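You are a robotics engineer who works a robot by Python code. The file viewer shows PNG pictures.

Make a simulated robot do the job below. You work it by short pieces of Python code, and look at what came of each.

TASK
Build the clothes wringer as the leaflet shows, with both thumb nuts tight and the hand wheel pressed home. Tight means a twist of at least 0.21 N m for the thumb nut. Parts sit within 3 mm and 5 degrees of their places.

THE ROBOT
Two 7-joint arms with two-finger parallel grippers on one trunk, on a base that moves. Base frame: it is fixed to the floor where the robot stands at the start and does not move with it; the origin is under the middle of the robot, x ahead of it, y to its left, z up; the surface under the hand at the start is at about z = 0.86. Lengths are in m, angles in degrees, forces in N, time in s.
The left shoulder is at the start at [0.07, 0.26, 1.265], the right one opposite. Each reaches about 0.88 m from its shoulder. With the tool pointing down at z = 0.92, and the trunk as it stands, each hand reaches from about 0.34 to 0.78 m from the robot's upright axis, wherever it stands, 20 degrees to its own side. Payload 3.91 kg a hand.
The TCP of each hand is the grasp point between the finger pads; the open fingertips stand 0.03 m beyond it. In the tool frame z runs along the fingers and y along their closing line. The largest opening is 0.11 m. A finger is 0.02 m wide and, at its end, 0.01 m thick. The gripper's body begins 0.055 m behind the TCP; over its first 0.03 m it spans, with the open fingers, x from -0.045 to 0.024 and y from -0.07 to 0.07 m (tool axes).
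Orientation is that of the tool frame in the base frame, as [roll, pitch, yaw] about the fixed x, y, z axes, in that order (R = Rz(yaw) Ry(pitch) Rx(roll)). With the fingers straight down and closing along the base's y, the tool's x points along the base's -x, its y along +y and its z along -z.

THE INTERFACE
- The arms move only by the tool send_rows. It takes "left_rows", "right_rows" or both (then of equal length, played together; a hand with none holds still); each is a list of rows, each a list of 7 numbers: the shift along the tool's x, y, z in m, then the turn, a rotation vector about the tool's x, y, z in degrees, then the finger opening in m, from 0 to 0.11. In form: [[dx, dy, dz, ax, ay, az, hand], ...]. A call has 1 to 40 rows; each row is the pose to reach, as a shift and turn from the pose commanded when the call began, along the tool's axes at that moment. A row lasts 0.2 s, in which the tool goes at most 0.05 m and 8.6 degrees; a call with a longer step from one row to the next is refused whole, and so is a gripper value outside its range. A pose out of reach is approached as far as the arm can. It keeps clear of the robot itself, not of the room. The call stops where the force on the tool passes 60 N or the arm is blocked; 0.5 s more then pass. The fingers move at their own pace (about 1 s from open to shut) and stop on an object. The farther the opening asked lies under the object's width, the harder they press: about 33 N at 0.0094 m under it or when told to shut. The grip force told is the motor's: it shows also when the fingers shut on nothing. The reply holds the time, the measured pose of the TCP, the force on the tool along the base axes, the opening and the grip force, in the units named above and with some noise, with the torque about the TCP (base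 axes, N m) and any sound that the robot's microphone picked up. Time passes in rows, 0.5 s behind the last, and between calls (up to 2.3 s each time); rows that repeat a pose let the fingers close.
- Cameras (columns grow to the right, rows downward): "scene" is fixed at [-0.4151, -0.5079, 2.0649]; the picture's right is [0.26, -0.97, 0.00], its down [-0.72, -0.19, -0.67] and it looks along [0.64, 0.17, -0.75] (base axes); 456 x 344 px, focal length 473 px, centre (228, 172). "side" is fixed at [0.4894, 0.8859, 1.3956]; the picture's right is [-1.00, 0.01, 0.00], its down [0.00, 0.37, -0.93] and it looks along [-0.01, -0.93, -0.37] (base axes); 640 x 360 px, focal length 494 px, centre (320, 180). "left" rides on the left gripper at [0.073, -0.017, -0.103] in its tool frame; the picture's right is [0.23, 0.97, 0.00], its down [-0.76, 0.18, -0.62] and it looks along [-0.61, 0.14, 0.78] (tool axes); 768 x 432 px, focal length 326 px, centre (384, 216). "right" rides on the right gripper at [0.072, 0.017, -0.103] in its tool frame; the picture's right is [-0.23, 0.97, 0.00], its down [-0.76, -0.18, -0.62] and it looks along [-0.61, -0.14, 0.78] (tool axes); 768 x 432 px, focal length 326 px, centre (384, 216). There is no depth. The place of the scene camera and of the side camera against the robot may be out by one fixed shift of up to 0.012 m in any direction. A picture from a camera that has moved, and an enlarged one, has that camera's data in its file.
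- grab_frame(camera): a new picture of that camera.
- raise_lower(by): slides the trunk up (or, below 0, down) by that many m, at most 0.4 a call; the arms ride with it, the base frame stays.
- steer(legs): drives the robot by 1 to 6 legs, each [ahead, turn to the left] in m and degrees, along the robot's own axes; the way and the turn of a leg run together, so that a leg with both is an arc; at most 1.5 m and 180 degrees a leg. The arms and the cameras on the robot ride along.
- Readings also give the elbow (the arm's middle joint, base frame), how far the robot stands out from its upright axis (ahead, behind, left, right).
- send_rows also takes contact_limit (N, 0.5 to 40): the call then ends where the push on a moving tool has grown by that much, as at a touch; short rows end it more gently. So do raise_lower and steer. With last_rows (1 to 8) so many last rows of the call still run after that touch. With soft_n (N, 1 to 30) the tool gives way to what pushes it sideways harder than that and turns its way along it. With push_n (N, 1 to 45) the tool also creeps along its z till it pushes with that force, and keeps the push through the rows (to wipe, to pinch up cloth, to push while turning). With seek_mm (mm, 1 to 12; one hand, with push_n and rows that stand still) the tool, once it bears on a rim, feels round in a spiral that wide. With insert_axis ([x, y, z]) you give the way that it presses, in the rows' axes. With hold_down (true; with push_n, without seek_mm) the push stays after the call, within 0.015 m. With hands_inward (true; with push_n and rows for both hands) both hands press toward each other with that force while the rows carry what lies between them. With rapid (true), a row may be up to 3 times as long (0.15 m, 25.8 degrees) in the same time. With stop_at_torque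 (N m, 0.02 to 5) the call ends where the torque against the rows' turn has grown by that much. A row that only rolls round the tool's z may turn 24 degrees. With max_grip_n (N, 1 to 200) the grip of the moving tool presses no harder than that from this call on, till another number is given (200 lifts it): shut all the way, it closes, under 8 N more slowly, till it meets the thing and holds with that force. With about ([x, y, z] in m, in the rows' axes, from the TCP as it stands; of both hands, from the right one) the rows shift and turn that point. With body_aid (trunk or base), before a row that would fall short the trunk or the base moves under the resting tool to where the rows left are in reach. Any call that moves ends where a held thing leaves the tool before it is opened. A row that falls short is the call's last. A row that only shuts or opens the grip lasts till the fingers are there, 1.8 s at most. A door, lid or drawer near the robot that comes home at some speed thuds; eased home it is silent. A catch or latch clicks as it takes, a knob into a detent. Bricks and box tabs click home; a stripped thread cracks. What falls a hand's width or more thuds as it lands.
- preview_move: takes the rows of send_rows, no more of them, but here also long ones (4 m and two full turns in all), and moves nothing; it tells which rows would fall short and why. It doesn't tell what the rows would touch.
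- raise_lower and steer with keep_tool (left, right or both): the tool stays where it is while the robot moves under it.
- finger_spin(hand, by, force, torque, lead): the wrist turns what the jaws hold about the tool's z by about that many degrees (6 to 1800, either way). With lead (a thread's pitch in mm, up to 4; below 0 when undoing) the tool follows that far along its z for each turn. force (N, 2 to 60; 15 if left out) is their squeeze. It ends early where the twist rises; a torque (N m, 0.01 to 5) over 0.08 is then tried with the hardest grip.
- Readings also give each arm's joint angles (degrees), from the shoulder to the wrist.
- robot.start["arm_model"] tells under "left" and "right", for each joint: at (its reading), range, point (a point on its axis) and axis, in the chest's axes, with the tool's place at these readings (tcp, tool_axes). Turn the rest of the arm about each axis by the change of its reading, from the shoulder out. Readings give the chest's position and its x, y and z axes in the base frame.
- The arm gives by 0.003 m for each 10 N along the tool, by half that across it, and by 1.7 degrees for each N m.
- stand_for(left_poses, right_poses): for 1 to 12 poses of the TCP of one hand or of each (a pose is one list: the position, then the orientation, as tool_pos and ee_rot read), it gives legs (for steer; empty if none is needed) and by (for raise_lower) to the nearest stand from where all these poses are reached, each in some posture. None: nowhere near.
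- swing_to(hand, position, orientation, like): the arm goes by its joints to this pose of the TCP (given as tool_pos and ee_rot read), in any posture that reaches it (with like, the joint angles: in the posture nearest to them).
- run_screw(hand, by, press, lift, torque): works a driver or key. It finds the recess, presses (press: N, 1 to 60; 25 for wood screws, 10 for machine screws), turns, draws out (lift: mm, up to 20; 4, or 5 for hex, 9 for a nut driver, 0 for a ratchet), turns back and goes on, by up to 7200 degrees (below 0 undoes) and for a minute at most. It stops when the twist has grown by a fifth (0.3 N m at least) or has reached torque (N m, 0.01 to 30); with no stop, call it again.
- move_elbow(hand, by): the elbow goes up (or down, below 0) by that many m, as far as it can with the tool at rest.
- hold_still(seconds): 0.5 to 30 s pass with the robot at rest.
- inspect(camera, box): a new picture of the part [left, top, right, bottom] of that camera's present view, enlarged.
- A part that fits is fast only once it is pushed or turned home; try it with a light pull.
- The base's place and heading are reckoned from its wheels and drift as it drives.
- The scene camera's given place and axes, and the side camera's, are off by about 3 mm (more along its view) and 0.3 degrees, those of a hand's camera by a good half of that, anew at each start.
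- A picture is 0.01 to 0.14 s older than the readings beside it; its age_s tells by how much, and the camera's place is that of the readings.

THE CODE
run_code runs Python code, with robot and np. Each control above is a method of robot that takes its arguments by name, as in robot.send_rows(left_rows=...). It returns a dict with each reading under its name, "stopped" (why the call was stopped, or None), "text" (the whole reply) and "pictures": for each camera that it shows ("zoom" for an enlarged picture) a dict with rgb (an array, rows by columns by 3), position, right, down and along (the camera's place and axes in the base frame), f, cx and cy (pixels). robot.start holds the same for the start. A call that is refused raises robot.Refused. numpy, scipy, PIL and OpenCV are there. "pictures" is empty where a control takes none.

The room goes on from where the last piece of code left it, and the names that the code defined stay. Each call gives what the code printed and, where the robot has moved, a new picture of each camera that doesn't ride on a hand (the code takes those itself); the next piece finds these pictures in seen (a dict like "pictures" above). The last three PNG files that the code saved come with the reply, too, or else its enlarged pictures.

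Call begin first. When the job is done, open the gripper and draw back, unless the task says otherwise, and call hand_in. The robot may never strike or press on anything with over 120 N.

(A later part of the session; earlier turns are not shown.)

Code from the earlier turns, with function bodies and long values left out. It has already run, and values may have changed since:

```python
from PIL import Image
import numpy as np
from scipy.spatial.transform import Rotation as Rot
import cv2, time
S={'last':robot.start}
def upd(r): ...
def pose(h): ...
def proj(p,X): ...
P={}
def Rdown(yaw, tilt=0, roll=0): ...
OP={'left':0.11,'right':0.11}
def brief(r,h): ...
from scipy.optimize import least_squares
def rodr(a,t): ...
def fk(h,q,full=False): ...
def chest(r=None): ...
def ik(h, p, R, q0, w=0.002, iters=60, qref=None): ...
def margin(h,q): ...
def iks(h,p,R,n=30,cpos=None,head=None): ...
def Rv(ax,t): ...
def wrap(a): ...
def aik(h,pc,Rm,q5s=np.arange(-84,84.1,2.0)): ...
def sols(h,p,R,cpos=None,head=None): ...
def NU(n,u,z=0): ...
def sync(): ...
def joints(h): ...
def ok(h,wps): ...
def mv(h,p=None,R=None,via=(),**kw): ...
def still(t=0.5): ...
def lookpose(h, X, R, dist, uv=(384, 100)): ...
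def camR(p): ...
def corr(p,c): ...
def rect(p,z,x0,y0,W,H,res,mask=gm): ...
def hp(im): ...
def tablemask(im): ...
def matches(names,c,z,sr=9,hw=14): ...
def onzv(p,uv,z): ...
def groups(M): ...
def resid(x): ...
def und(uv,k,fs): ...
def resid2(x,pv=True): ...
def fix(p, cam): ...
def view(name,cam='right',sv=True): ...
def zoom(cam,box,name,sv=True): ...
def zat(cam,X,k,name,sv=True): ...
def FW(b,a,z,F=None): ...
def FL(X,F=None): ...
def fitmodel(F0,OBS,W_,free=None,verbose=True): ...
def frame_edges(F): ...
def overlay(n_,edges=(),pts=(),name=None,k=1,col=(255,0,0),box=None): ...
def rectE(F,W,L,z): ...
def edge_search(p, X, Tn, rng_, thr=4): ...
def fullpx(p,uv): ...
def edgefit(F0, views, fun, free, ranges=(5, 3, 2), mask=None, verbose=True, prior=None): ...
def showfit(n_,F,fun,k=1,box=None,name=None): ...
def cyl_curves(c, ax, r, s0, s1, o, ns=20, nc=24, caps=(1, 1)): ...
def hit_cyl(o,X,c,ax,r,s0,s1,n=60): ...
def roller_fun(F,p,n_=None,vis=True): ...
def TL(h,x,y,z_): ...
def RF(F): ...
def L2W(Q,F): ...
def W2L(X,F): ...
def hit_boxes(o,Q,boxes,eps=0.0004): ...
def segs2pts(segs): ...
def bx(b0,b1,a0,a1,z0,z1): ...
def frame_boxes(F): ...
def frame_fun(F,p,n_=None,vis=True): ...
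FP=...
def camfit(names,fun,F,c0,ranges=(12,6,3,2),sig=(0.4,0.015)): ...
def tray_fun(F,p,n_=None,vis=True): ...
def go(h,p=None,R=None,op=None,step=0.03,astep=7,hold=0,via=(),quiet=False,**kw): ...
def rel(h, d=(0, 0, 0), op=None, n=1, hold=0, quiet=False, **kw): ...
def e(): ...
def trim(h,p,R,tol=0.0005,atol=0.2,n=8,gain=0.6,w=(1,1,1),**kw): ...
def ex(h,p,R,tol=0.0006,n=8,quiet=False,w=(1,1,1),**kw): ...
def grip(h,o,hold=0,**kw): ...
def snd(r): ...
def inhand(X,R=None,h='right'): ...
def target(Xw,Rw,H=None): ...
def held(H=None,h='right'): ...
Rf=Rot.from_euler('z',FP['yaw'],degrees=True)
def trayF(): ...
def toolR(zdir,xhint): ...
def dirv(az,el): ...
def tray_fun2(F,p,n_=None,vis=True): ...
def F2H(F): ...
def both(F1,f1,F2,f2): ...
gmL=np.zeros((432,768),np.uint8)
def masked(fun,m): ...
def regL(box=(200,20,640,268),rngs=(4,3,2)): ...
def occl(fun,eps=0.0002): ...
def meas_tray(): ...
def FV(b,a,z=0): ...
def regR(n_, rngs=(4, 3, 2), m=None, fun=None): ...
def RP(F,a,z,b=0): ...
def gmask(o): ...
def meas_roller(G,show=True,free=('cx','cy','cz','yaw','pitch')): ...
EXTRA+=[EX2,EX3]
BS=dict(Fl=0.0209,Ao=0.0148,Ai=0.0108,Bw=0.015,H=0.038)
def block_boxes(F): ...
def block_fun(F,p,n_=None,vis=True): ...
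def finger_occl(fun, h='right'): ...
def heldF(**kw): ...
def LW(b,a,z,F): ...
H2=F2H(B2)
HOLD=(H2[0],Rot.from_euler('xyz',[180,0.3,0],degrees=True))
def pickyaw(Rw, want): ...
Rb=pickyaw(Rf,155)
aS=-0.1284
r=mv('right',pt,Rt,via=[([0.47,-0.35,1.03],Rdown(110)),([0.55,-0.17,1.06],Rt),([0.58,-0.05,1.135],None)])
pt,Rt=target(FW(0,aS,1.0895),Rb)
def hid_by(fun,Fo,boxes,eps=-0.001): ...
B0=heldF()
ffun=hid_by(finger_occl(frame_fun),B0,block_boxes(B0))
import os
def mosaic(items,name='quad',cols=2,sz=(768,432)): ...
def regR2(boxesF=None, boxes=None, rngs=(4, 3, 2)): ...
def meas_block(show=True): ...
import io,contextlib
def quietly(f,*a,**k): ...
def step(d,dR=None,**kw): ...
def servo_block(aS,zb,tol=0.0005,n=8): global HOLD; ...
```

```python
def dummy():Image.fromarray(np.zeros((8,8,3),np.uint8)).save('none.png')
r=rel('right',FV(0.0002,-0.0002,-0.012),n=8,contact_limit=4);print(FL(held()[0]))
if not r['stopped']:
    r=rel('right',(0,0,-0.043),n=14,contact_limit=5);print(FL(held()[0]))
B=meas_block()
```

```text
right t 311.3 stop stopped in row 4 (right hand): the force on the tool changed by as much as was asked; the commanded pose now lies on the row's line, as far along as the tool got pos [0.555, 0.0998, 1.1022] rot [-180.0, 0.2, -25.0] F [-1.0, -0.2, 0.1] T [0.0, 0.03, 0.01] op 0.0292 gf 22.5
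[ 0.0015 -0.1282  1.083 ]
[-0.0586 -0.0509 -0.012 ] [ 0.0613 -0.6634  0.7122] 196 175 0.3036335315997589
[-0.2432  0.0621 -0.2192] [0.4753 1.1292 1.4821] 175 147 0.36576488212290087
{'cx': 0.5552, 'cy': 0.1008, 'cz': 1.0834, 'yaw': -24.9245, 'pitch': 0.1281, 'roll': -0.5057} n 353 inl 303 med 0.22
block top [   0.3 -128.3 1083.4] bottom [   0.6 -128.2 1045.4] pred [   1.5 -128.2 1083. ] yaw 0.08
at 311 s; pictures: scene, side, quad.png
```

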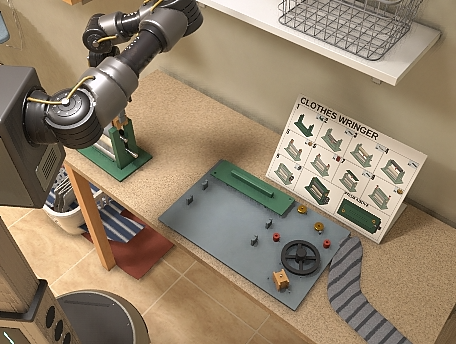

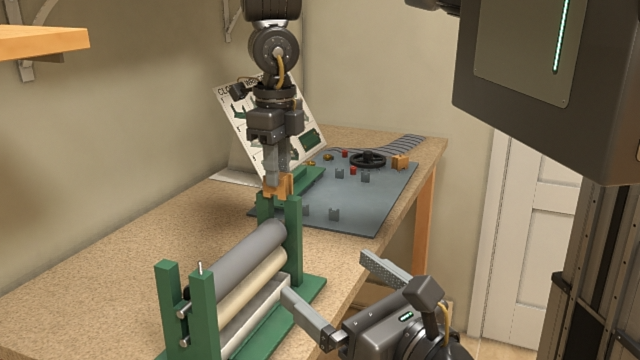

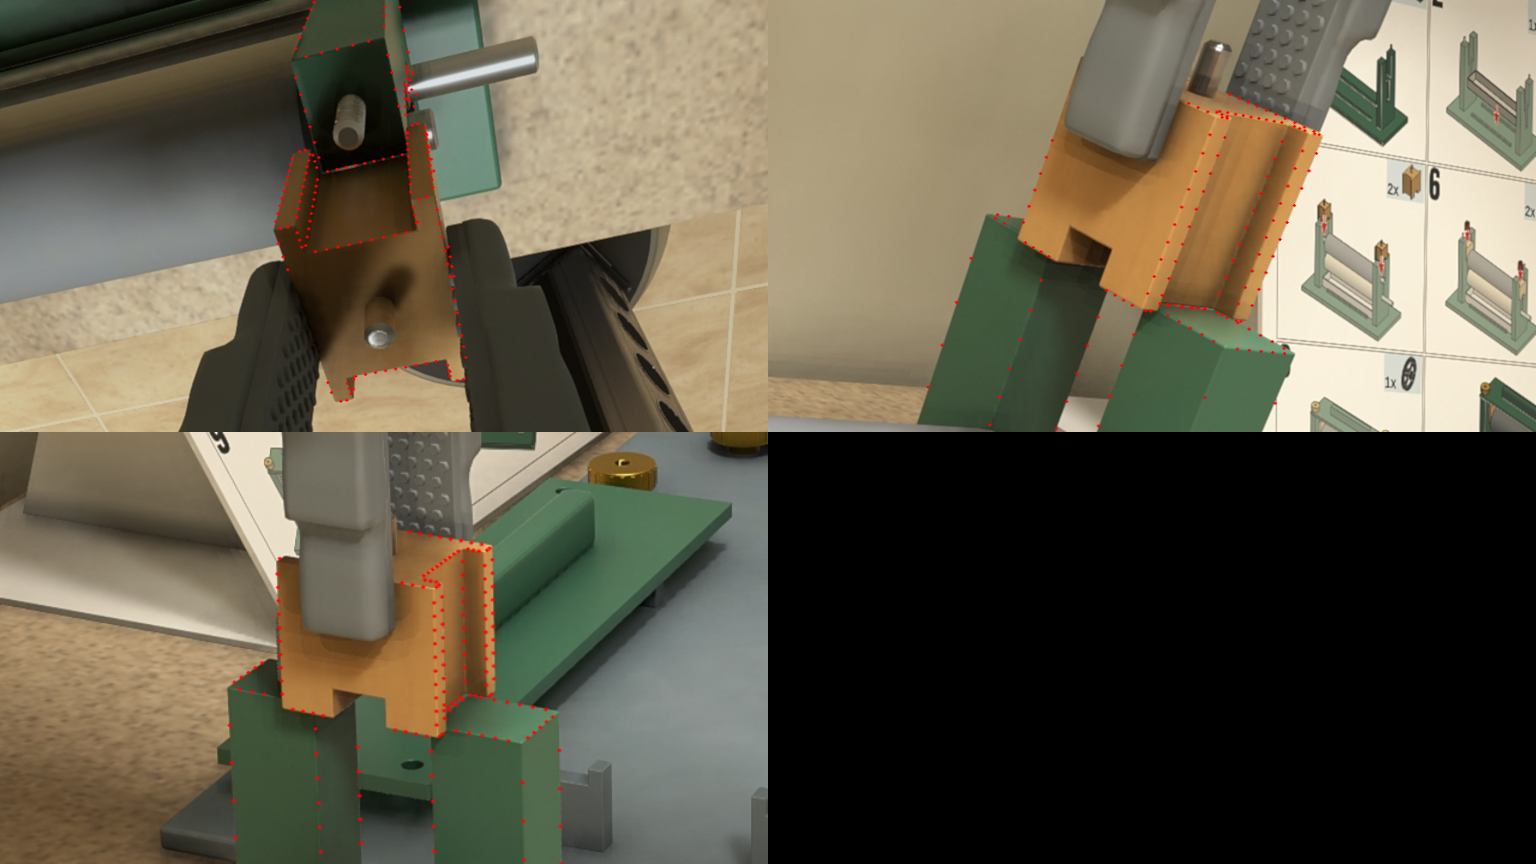

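```python
HOLD=F2H(B)
r=rel('right',FV(-0.0008,0,0.0012),n=2)
B=servo_block(aS,1.047,tol=0.0004,n=4)
r=rel('right',FV(-0.0002,0,-0.008),n=8,contact_limit=4);print(FL(held()[0]))
B=meas_block()
```

```text
right t 311.8 stop None pos [0.554, 0.0994, 1.1028] rot [-180.0, 0.1, -24.9] F [0.5, 0.2, -0.2] T [-0.02, 0.0, 0.02] op 0.0292 gf 22.7
0 err [0.03 0.35 0.91] -0.09 F [0.5, 0.2, -0.2]
right t 313.6 stop None pos [0.5531, 0.1007, 1.0973] rot [-180.0, 0.0, -25.0] F [1.8, -0.5, 0.1] T [-0.04, -0.07, -0.03] op 0.0292 gf 22.4
[-0.0017 -0.128   1.0786]
[-0.065   0.0236  0.0136] [-0.4662 -0.3802  0.8614] 187 169 0.26935968717698056
[-0.1744  0.0425 -0.2045] [0.6705 1.5868 1.3456] 174 147 0.34263556985506965
{'cx': 0.5539, 'cy': 0.1011, 'cz': 1.0778, 'yaw': -24.7723, 'pitch': 0.0806, 'roll': -0.5327} n 312 inl 264 med 0.19
block top [  -0.9 -128.5 1077.8] bottom [  -0.6 -128.5 1039.8] pred [  -1.7 -128.  1078.6] yaw 0.23
at 314 s; pictures: scene, side, quad.png
```

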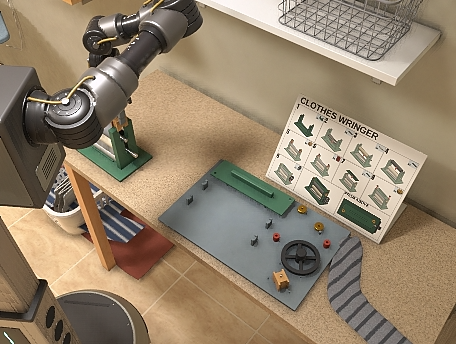

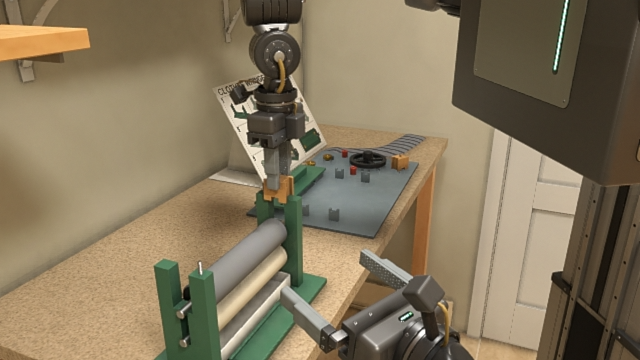

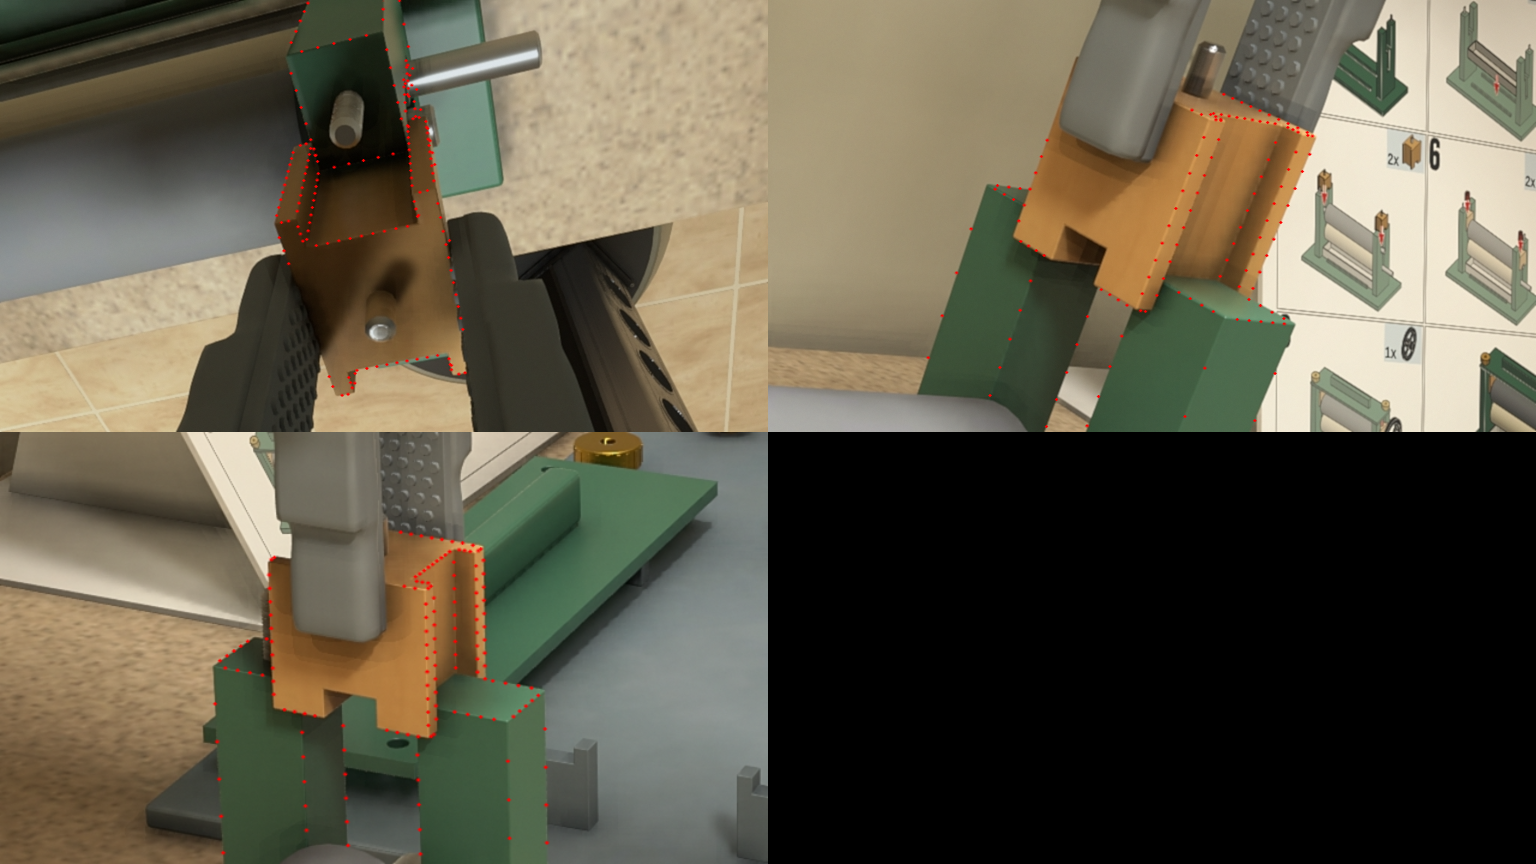

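```python
HOLD=F2H(B)
r=rel('right',FV(0.0006,0,-0.048),n=16,contact_limit=6);print(FL(held()[0]))
if not r['stopped']:
    r=rel('right',(0,0,-0.010),n=10,contact_limit=4);print(FL(held()[0]))
print(still(1)['right_force'])
B=meas_block()
```

```text
right t 317.4 stop None pos [0.5533, 0.1007, 1.0472] rot [179.9, 0.4, -24.9] F [2.1, -0.1, -0.4] T [0.0, -0.09, -0.03] op 0.0292 gf 21.8
[-0.0009 -0.1285  1.0277]
right t 319.4 stop stopped in row 7 (right hand): the force on the tool changed by as much as was asked; the commanded pose now lies on the row's line, as far along as the tool got pos [0.5541, 0.0998, 1.0434] rot [179.9, 0.4, -24.9] F [1.0, -0.3, 0.7] T [-0.01, -0.05, -0.03] op 0.0292 gf 22.7
[ 0.0002 -0.1289  1.0239]
[0.9, -2.0, 0.9]
[0.0115 0.0206 0.0434] [ 0.5258 -0.3239  2.0252] 153 139 0.2419922803512886
[-0.2697 -0.0172 -0.2809] [1.0619 1.027  1.2587] 158 137 0.3484822202678606
{'cx': 0.5546, 'cy': 0.1015, 'cz': 1.0245, 'yaw': -24.6366, 'pitch': 0.0038, 'roll': 0.1697} n 133 inl 106 med 0.16
block top [  -0.5 -127.9 1024.5] bottom [  -0.7 -127.9  986.5] pred [  -1.1 -127.6 1023.8] yaw 0.36
at 320 s; pictures: scene, side, quad.png
```

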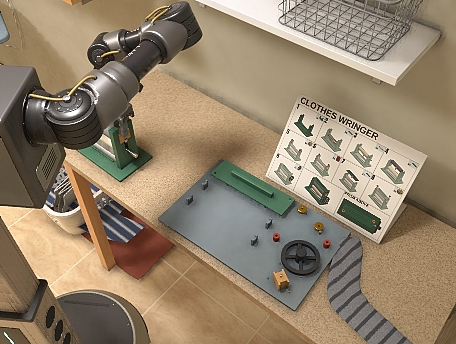

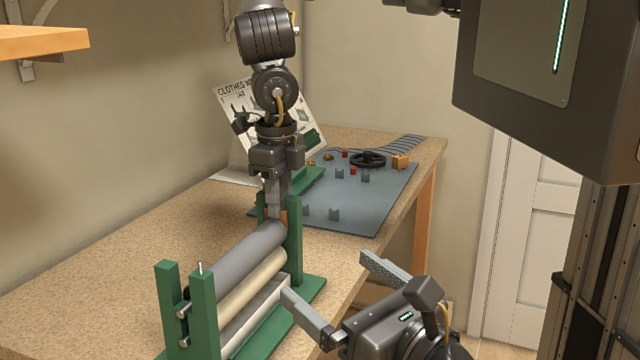

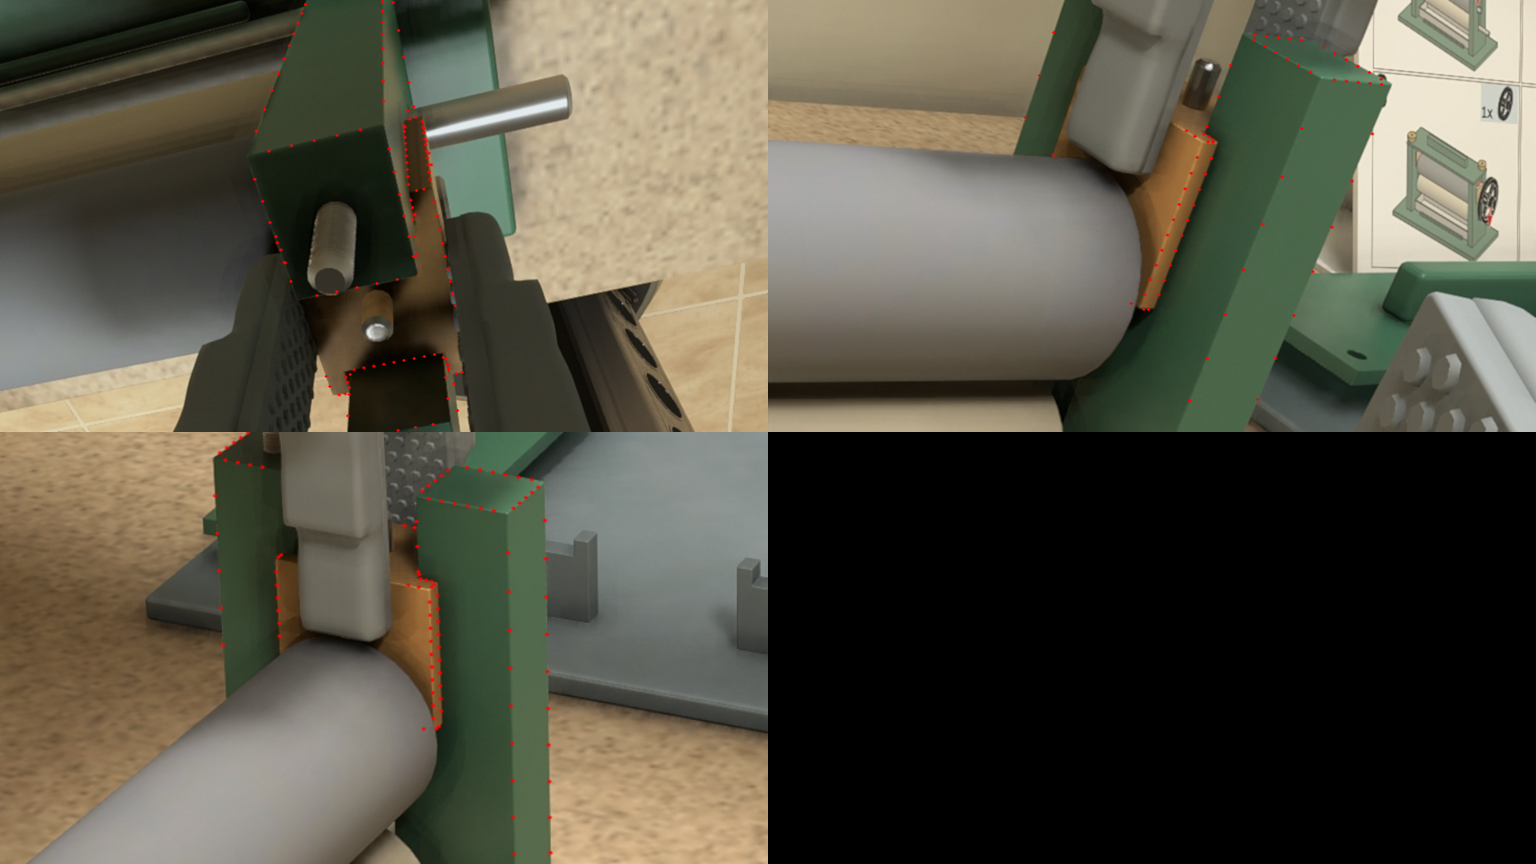

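```python
r=grip('right',0.042,hold=2);snd(r)
r=rel('right',(0,0,0.04),n=5,contact_limit=5)
r=rel('right',(0,0,0.055),n=3)
still();zat('right',FW(0,aS,1.02),3,'q0')
EXTRA.append(bx(-0.021,0.021,aS-0.015,aS+0.015,0.986,1.024))
r=mv('right',[0.245,-0.485,1.0],Rdown(150),op=0.06,via=[([0.58,-0.05,1.13],None),([0.55,-0.17,1.05],None),([0.42,-0.35,1.02],None)]);still();print(joints('right'))
zat('right',[0.238,-0.483,0.9],3,'q1')
```

```text
right t 321.4 stop None pos [0.5528, 0.1011, 1.044] rot [179.9, 0.4, -24.9] F [0.3, -0.5, -0.5] T [0.04, 0.01, 0.05] op 0.0422 gf 0.1
  >> right joints allow a turn about the tool's z of: [130.0, -210.0]
right t 323.4 stop None pos [0.5512, 0.1001, 1.0846] rot [179.9, 0.4, -24.9] F [0.2, 0.1, -0.1] T [0.0, 0.02, 0.0] op 0.0422 gf 0.2
right t 324.5 stop None pos [0.5543, 0.0988, 1.1377] rot [179.9, 0.4, -24.9] F [-0.3, 0.0, 0.5] T [0.02, 0.0, 0.02] op 0.0422 gf 0.0
right t 330.9 stop None pos [0.243, -0.4833, 0.9984] rot [-179.7, 0.3, -29.8] F [-0.4, -0.2, 0.4] T [0.01, -0.02, 0.02] op 0.0604 gf 0.1
[  85.3  125.  -116.7   88.3  -59.8    3.7  -87.1]
at 331 s; pictures: scene, side, q0.png, q1.png
```

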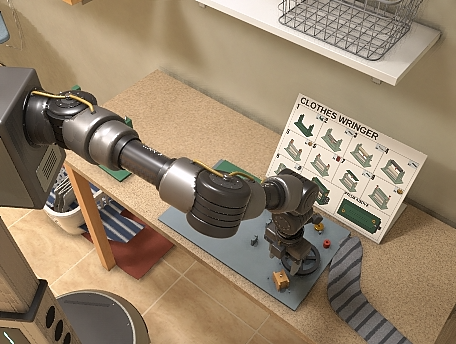

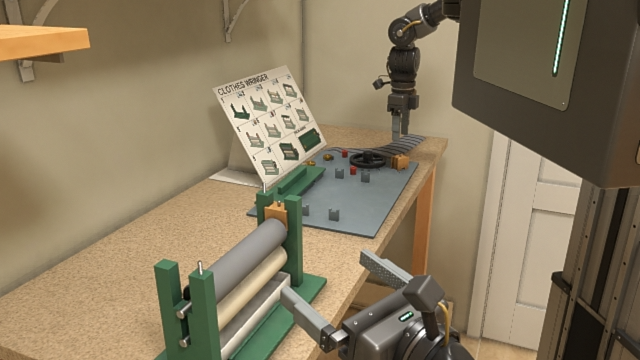

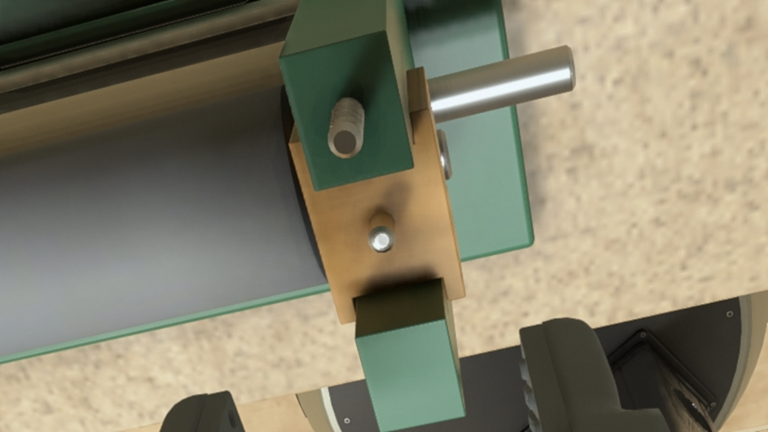

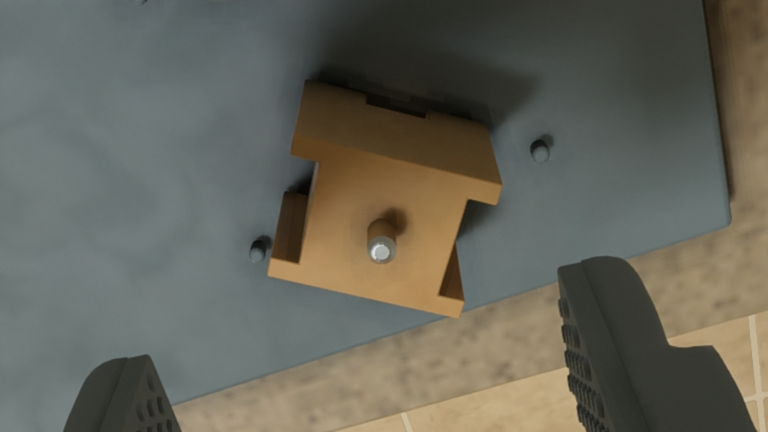

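```python
O={'q1':[('-Fl,Ao,0',294,136),('Fl,Ao,0',502,184),('-Fl,Ai,0',290,153),('Fl,Ai,0',498,204),('-Bw,Ai,0',319,161),('Bw,Ai,0',468,199),('-Bw,-Ai,0',299,264),('Bw,-Ai,0',439,296),('-Fl,-Ao,0',267,276),('Fl,-Ao,0',459,318),('-Fl,Ao,-H',306,80),('Fl,Ao,-H',487,125),('0,0,0.0093',381,251)]}
BB=fitmodel({**BS,**dict(cx=0.238,cy=-0.483,cz=0.9085,yaw=-150,pitch=0,roll=0)},O,LW,['cx','cy','cz','yaw'])
BB=edgefit(BB,['q1'],block_fun,['cx','cy','cz','yaw'],(2,1.5))
Rg=Rdown(BB['yaw']+180)
ex('right',[BB['cx'],BB['cy'],0.965],Rg,op=0.05,n=2);print(joints('right'))
zat('right',[BB['cx'],BB['cy'],0.90],3,'p3',False)
B1=edgefit(BB,['p3'],finger_occl(block_fun),['cx','cy','cz','yaw'],(6,4,2));showfit('p3',B1,finger_occl(block_fun))
```

```text
{'cx': 0.2389, 'cy': -0.4834, 'cz': 0.91, 'yaw': -146.1523} rms px 0.89 max 2.0
{'cx': 0.2388, 'cy': -0.4833, 'cz': 0.9099, 'yaw': -146.2336} n 150 inl 147 med 0.12
right t 336.2 stop None pos [0.2397, -0.4841, 0.9637] rot [-179.7, 0.0, -146.4] F [-0.2, -0.7, 0.5] T [0.01, 0.02, -0.01] op 0.0503 gf 0.0
   err mm [ 0.87 -0.8  -1.3 ]
[ 103.8  128.8 -120.3   82.1  -69.4   -6.    20.4]
{'cx': 0.239, 'cy': -0.4839, 'cz': 0.9095, 'yaw': -145.8287} n 154 inl 126 med 0.33
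at 336 s; pictures: scene, side, p3o.png
```

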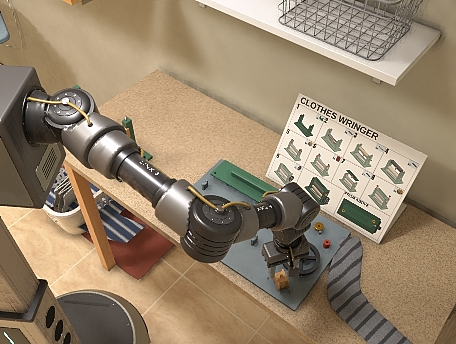

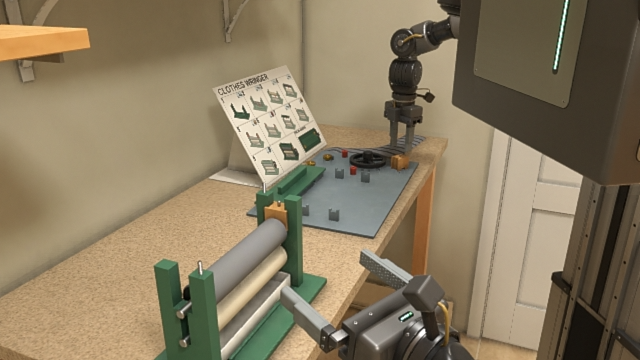

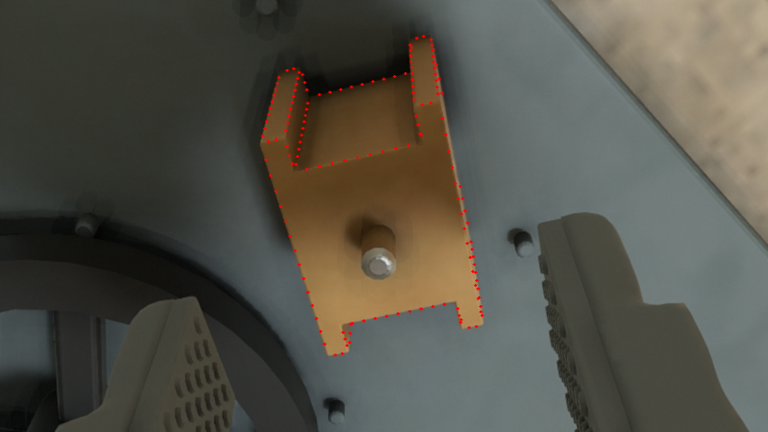

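```python
Rg=Rdown(B1['yaw']+180)
r=ex('right',[B1['cx'],B1['cy'],0.928],Rg,contact_limit=5,step=0.01,n=4,op=0.042);assert not r['stopped']
r=grip('right',0.0,hold=1,max_grip_n=25);snd(r)
HOLD=F2H(B1);print(HOLD[0],HOLD[1].as_euler('xyz',degrees=True))
r=rel('right',(0,0,0.02),n=4,contact_limit=8)
r=rel('right',(0,0,0.07),n=4);snd(r)
still();B0=heldF();zat('right',held()[0]-[0,0,0.012],2.5,'p4',False)
def multistart(F0,views,fun,free,rngs=(3,2),offs=(-0.002,0,0.002),axes=None,**kw):
    best=None;R=pose('right')[1]
    for dx in offs:
        for dz in offs:
            F=dict(F0);d=R.apply([dx,0,dz]);F['cx']+=d[0];F['cy']+=d[1];F['cz']+=d[2]
            F=quietly(edgefit,F,views,fun,free,rngs,**kw);sc_=int(S['log'].split('inl')[1].split()[0])
            if best is None or sc_>best[0]:best=(sc_,F,S['log'])
    print(best[2].strip());return best[1]
B2=multistart(B0,['p4'],finger_occl(block_fun),['cx','cy','cz','yaw','pitch','roll'],prior=dict(yaw=0.3,pitch=0.3,roll=0.5));showfit('p4',B2,finger_occl(block_fun))
H2=F2H(B2);print(H2[0],H2[1].as_euler('xyz',degrees=True))
```

```text
right t 340.9 stop None pos [0.239, -0.4839, 0.9281] rot [179.7, -0.2, -145.7] F [0.0, -0.7, -0.6] T [-0.01, 0.0, -0.01] op 0.0425 gf 0.0
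   err mm [ 0.05 -0.01  0.1 ]
right t 342.1 stop None pos [0.2389, -0.4841, 0.9278] rot [179.6, -0.2, -145.7] F [-0.1, 0.4, 0.5] T [0.05, 0.03, 0.01] op 0.0291 gf 23.0
  >> right joints allow a turn about the tool's z of: [160.0, -230.0]
[-0.0002  0.      0.0183] [-179.6004   -0.2009    0.1273]
right t 343.3 stop None pos [0.2396, -0.4833, 0.9476] rot [179.7, -0.2, -145.7] F [0.7, -0.7, -1.1] T [0.0, -0.02, -0.01] op 0.0291 gf 22.2
right t 344.6 stop None pos [0.2378, -0.4821, 1.0194] rot [179.7, -0.2, -145.7] F [0.1, 0.6, 0.4] T [0.02, 0.01, 0.02] op 0.0291 gf 22.4
  >> right joints allow a turn about the tool's z of: [150.0, -220.0]
{'cx': 0.2378, 'cy': -0.4821, 'cz': 1.0003, 'yaw': -145.6309, 'pitch': 0.2288, 'roll': -0.3096} n 128 inl 105 med 0.34
[-0.0002 -0.0002  0.0191] [-179.4709    0.11     -0.0685]
at 345 s; pictures: scene, side, p4o.png
```

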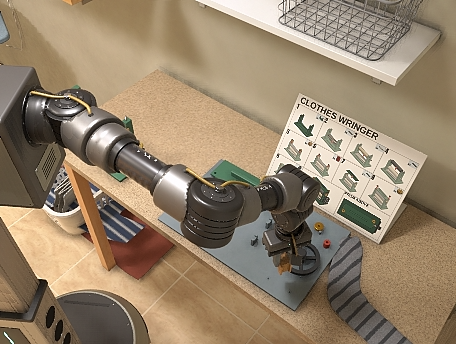

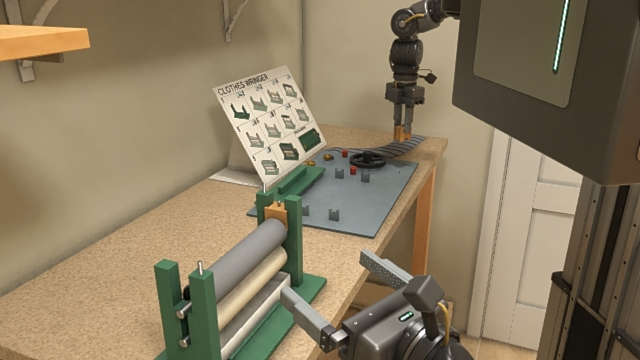

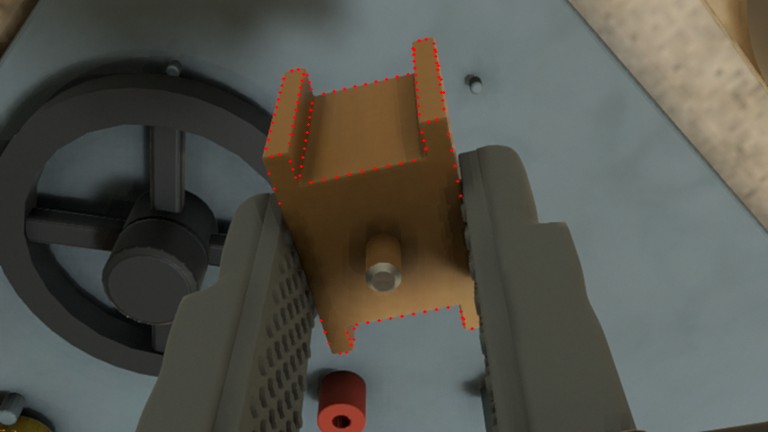

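```python
HOLD=(H2[0],Rot.from_euler('xyz',[180.3,0,0],degrees=True))
Rb=pickyaw(Rf,155);aS=0.1284
pt,Rt=target(FW(0,aS,1.118),Rb);print(pt)
r=mv('right',[0.58,-0.05,1.135],Rt,via=[([0.42,-0.35,1.03],Rdown(100)),([0.55,-0.17,1.06],Rt)]);snd(r);print(joints('right'))
r=mv('right',pt,Rt);print(joints('right'),r['right_elbow'])
pt,Rt=target(FW(0,aS,1.0895),Rb);ex('right',pt,Rt,n=3,step=0.01,contact_limit=3)
B=meas_block()
```

```text
[0.6635 0.3334 1.1371]
right t 350.2 stop None pos [0.5809, -0.0498, 1.1358] rot [180.0, -0.2, -25.1] F [1.2, -0.2, -1.3] T [0.02, -0.01, 0.01] op 0.0291 gf 22.6
  >> right joints allow a turn about the tool's z of: [160.0, -180.0]
[ 111.7   56.  -117.4  126.3  -75.7    4.1   12.6]
right t 353.5 stop None pos [0.6604, 0.3341, 1.1317] rot [179.4, -0.3, -25.0] F [0.7, -0.1, -0.2] T [0.0, 0.05, 0.0] op 0.0291 gf 22.1
[ 104.7   -5.4 -115.6   74.1  -68.3   21.4   24.8] [0.5736, 0.1223, 1.4647]
right t 356.6 stop None pos [0.6625, 0.3328, 1.1093] rot [179.4, 0.0, -25.0] F [0.2, -0.7, -1.3] T [-0.02, 0.01, -0.02] op 0.0291 gf 22.0
   err mm [-0.99 -0.6   0.74]
[ 0.228   1.8691 -2.2065] [-3.8211  0.4845  1.0825] 141 87 0.6212812034522464
[-0.0978  0.0946 -0.101 ] [0.2555 1.954  1.5564] 159 138 0.2997832016499551
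{'cx': 0.664, 'cy': 0.3341, 'cz': 1.0904, 'yaw': -25.7795, 'pitch': -0.2505, 'roll': -0.5781} n 341 inl 247 med 0.28
block top [   0.3  129.1 1090.4] bottom [   0.7  128.9 1052.4] pred [  -0.6  127.3 1090.2] yaw -0.78
at 357 s; pictures: scene, side, quad.png
```

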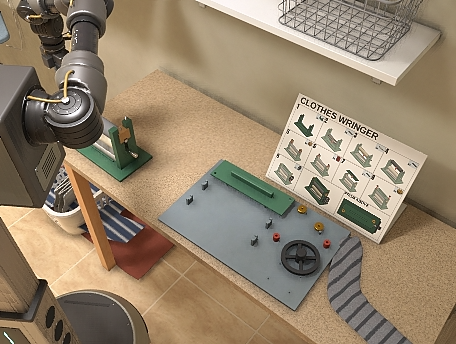

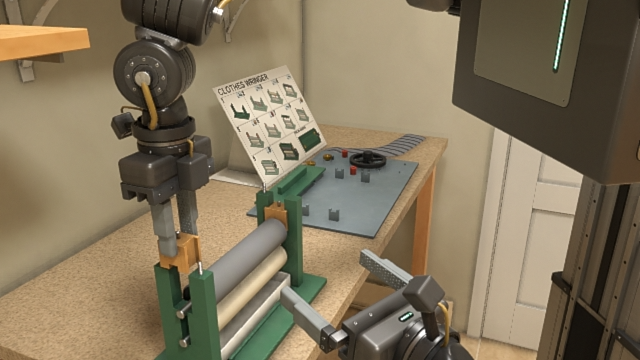

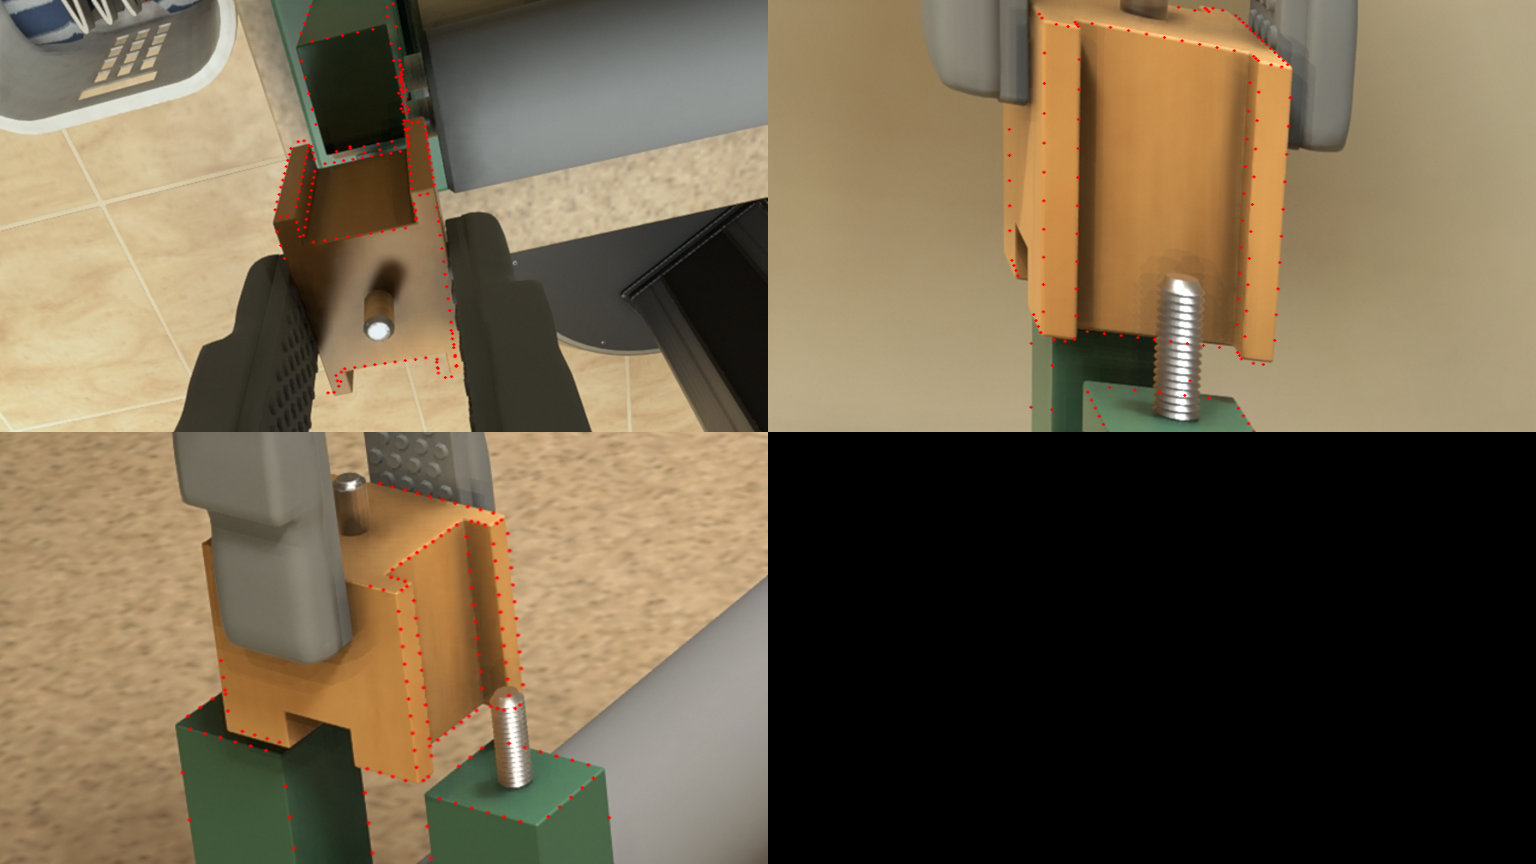

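```python
def rob(e,s):return np.sign(e)*s*np.sqrt(np.log1p((e/s)**2))
def camfit(names,fun,F,c0,ranges=(12,6,3,2),sig=(0.4,0.015)):
    c=np.array(c0,float)
    for rg_ in ranges:
        D=[]
        for n_ in names:
            p=corr(P[n_],c);X,T,V=fun(F,p,n_);f,nr,g=edge_search(p,X,T,rg_*max(1,p['f']/500)**0.7 if rg_>2 else rg_);g&=V;D.append((n_,X[g],f[g],nr[g]))
        def raw(x):return np.concatenate([((proj(corr(P[n_],x),X)-f)*nr).sum(1) for n_,X,f,nr in D])
        def res(x):return np.concatenate([rob(raw(x),1.0),x[:3]/np.radians(sig[0]),x[3:]/sig[1]])
        c=least_squares(res,c,x_scale=0.001).x
    e=raw(c);print(np.degrees(c[:3]),c[3:]*1000,len(e),(np.abs(e)<1).sum(),np.median(np.abs(e)).round(2))
    return c
def edgefit(F0,views,fun,free,ranges=(5,3,2),mask=None,verbose=True,prior=None):
    F=dict(F0)
    for rg_ in ranges:
        D=[]
        for n_ in views:
            p=P[n_];X,Tn,vis=fun(F,p,n_);k=max(1,p['f']/326.3)**0.7
            f,nr,good=edge_search(p,X,Tn,rg_*k);good&=vis
            if mask is not None:
                q=np.clip(np.round(fullpx(p,proj(p,X))).astype(int),0,[767,431]);good&=mask[q[:,1],q[:,0]]==0
            D.append((n_,f[good],nr[good],good,k))
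        def raw(x):
            Fx=dict(F);Fx.update(zip(free,x))
            return np.concatenate([((proj(P[n_],fun(Fx,P[n_],n_,False)[0][g])-f)*nr).sum(1)/k for n_,f,nr,g,k in D if g.any()]),Fx
        def res(x):
            e,Fx=raw(x);return np.r_[rob(e,0.5),[(Fx[k]-F0[k])/sg_ for k,sg_ in (prior or {}).items() if k in free]]
        s=least_squares(res,[F[k] for k in free],x_scale=[1 if k.startswith(('yaw','pit','rol')) else 0.003 for k in free])
        F.update(zip(free,map(float,s.x)))
    e=raw(s.x)[0]
    if verbose:print({k:round(F[k],4) for k in free},'n',len(e),'inl',int((np.abs(e)<0.7).sum()),'med',np.median(np.abs(e)).round(2))
    return F
def meas_block(show=True,views=('l2','s2')):
    B0=heldF();X=held()[0]-[0,0,0.025]
    c=regR2(B0,block_boxes(B0));regL()
    zat('left',X,5,'l2',False);zat('side',X,6,'s2',False)
    fn=occl(finger_occl(block_fun))
    def fn2(F,p,n_=None,vis=True):return (masked(fn,gmL) if n_=='l2' else fn)(F,p,n_,vis)
    B=edgefit(B0,list(views),fn2,['cx','cy','cz','yaw','pitch','roll'],(6,3,2),prior=dict(yaw=0.3,pitch=0.3,roll=0.3))
    print('block top',np.round(FL(L2W([0,0,0],B))*1000,1),'bottom',np.round(FL(L2W([0,0,-0.038],B))*1000,1),'pred',np.round(FL(held()[0])*1000,1),'yaw',round((B['yaw']-FP['yaw']+90)%180-90,2))
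    if show:mosaic([(n_,B,both(B,lambda F_,p,n_=n_:fn2(F_,p,n_),FP,S['ffun'])) for n_ in('rz','l2','s2')])
    return B
B=meas_block()
```

```text
[ 0.0824 -0.1036  0.02  ] [-1.0087  0.1395  1.5229] 129 99 0.29
[-0.0727  0.0966 -0.0744] [0.2279 2.121  1.5652] 151 129 0.27
{'cx': 0.6643, 'cy': 0.3343, 'cz': 1.0904, 'yaw': -25.0028, 'pitch': -0.3398, 'roll': -0.308} n 227 inl 210 med 0.19
block top [   0.5  129.5 1090.4] bottom [   0.7  129.2 1052.4] pred [  -0.6  127.3 1090.2] yaw -0.0
at 357 s; pictures: quad.png
```

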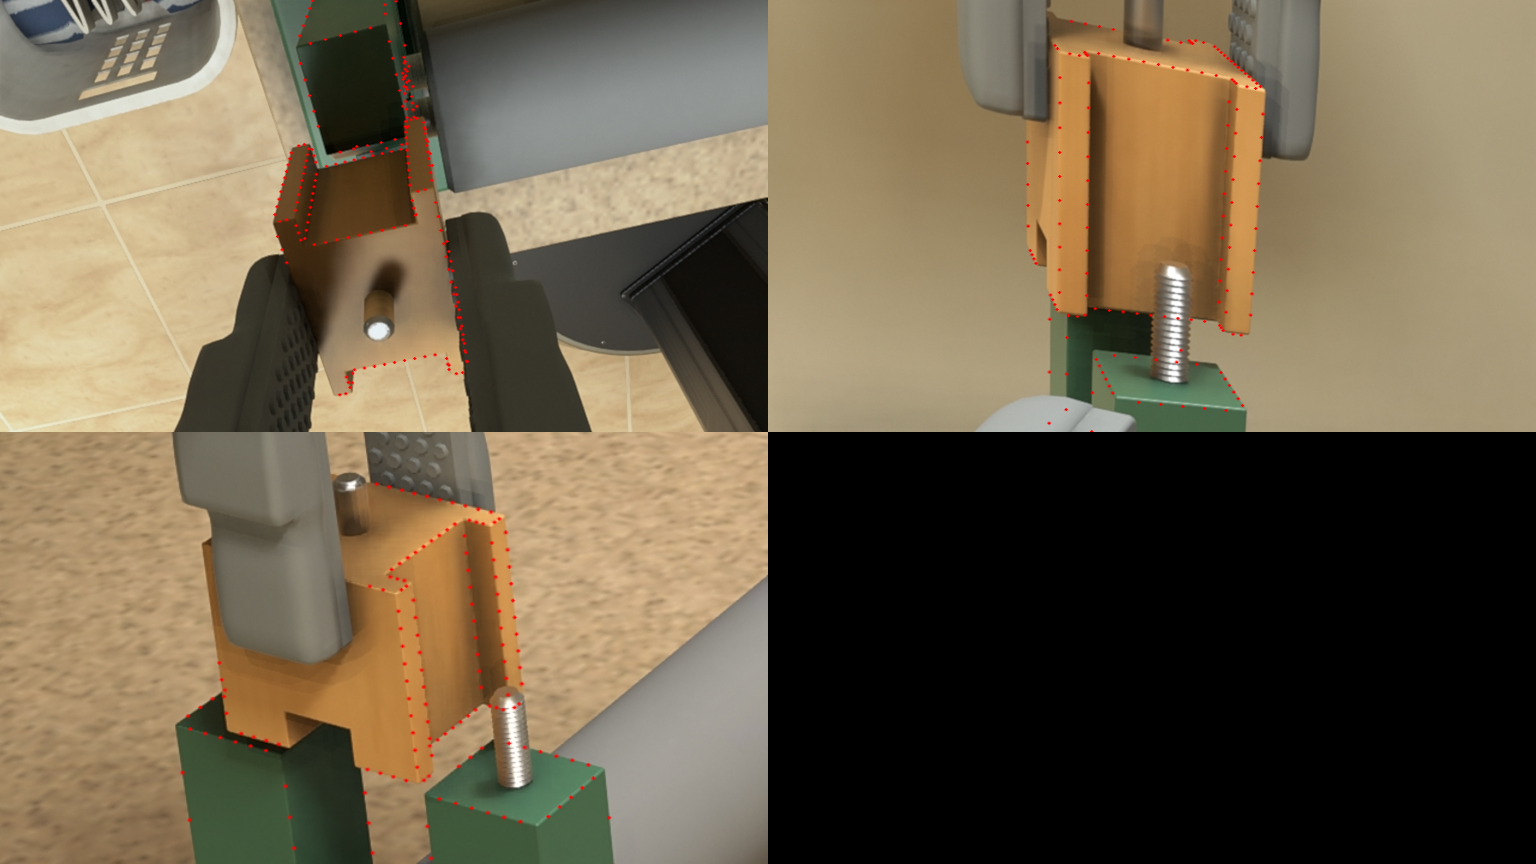

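```python
B=servo_block(aS,1.0472,tol=0.0004,n=10)
r=rel('right',FV(0,0,-0.008),n=8,contact_limit=4);print(FL(held()[0]))
B=meas_block()
```

```text
0 err [-0.73 -0.84 -5.21] 0.0 F [0.2, -0.7, -1.3]
1 err [-0.42 -0.46 -2.53] 0.02 F [0.2, -0.5, 0.6]
2 err [-0.27 -0.5  -2.7 ] 0.03 F [0.6, -0.2, 0.5]
3 err [ 0.41 -0.04 -1.46] -0.02 F [0.0, -0.1, -0.5]
4 err [-0.53  0.34 -1.12] -0.05 F [0.3, 0.4, -0.5]
5 err [-0.64 -0.15  0.3 ] -0.1 F [0.1, 0.2, -0.8]
6 err [ 0.25  0.28 -0.38] -0.11 F [0.1, 0.3, 0.5]
right t 362.3 stop None pos [0.6624, 0.3327, 1.0961] rot [179.4, 0.0, -25.0] F [0.0, -0.5, -0.7] T [-0.02, 0.03, -0.02] op 0.0291 gf 22.7
[-0.001   0.1282  1.0773]
[ 0.0647 -0.0252 -0.0272] [-0.96    0.381   1.9447] 122 102 0.26
[-0.1192  0.081  -0.1628] [0.3578 1.947  1.462 ] 149 135 0.3
{'cx': 0.6631, 'cy': 0.334, 'cz': 1.0768, 'yaw': -24.8757, 'pitch': -0.3362, 'roll': -0.6361} n 189 inl 177 med 0.16
block top [  -0.4  128.7 1076.8] bottom [   0.   128.4 1038.8] pred [  -1.   128.2 1077.3] yaw 0.12
at 362 s; pictures: scene, side, quad.png
```

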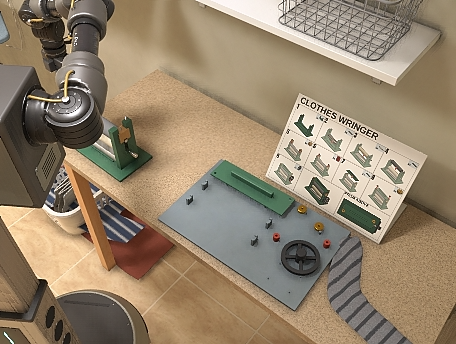

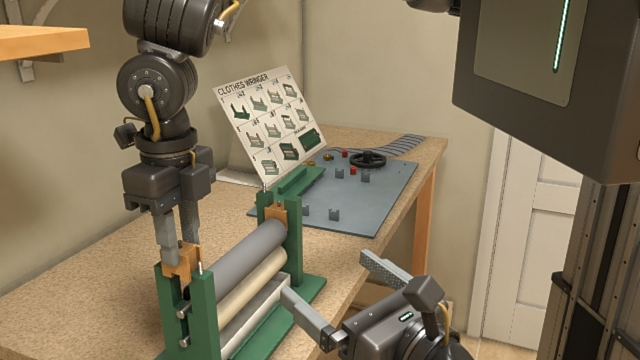

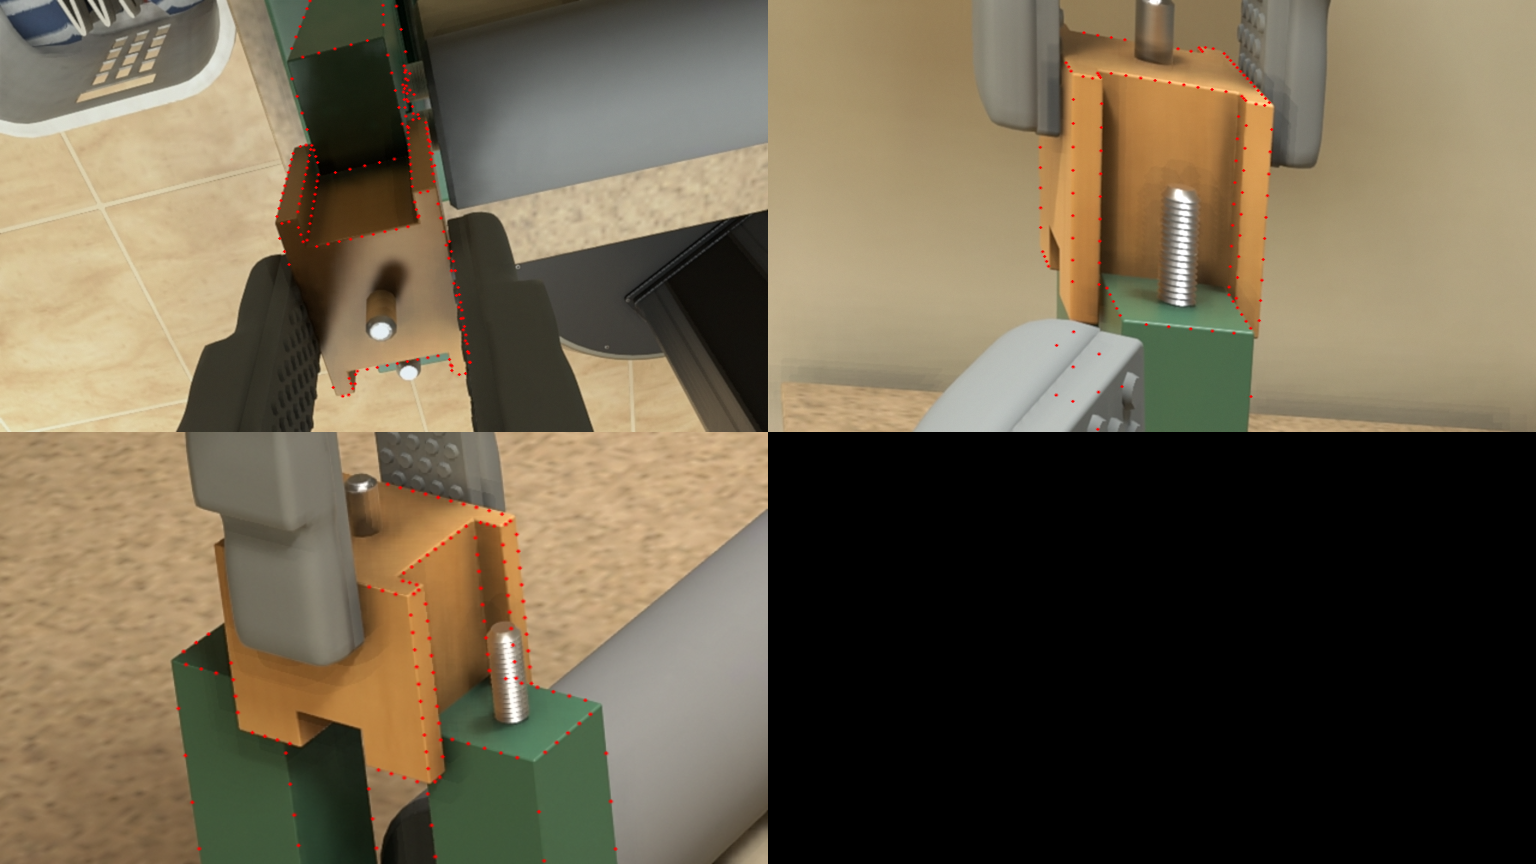

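```python
HOLD=F2H(B)
r=rel('right',FV(0.0003,0,-0.047),n=16,contact_limit=6);print(FL(held()[0]))
if not r['stopped']:
    r=rel('right',(0,0,-0.010),n=10,contact_limit=4);print(FL(held()[0]))
print(still(1)['right_force'])
B=meas_block()
```

```text
right t 365.9 stop None pos [0.6629, 0.3331, 1.0487] rot [179.4, 0.0, -25.0] F [-0.5, -0.7, 0.2] T [0.01, -0.02, 0.02] op 0.0291 gf 22.5
[-0.0001  0.1292  1.0294]
right t 368.2 stop stopped in row 9 (right hand): the force on the tool changed by as much as was asked; the commanded pose now lies on the row's line, as far along as the tool got pos [0.6628, 0.3328, 1.0448] rot [179.4, 0.0, -25.0] F [-0.4, -0.4, 0.7] T [0.03, -0.02, -0.01] op 0.0291 gf 22.3
[-0.0001  0.1289  1.0255]
[-0.7, -0.2, 1.0]
[ 0.0576  0.0405 -0.0268] [-0.8531 -1.8551  0.8515] 128 123 0.19
[-0.1339  0.1124 -0.1787] [0.0874 1.8438 1.5916] 158 144 0.28
{'cx': 0.6636, 'cy': 0.334, 'cz': 1.0244, 'yaw': -24.824, 'pitch': -0.3124, 'roll': -0.6187} n 56 inl 56 med 0.05
block top [   0.   128.9 1024.4] bottom [  0.4 128.7 986.4] pred [  -0.1  129.  1025.5] yaw 0.18
at 369 s; pictures: scene, side, quad.png
```

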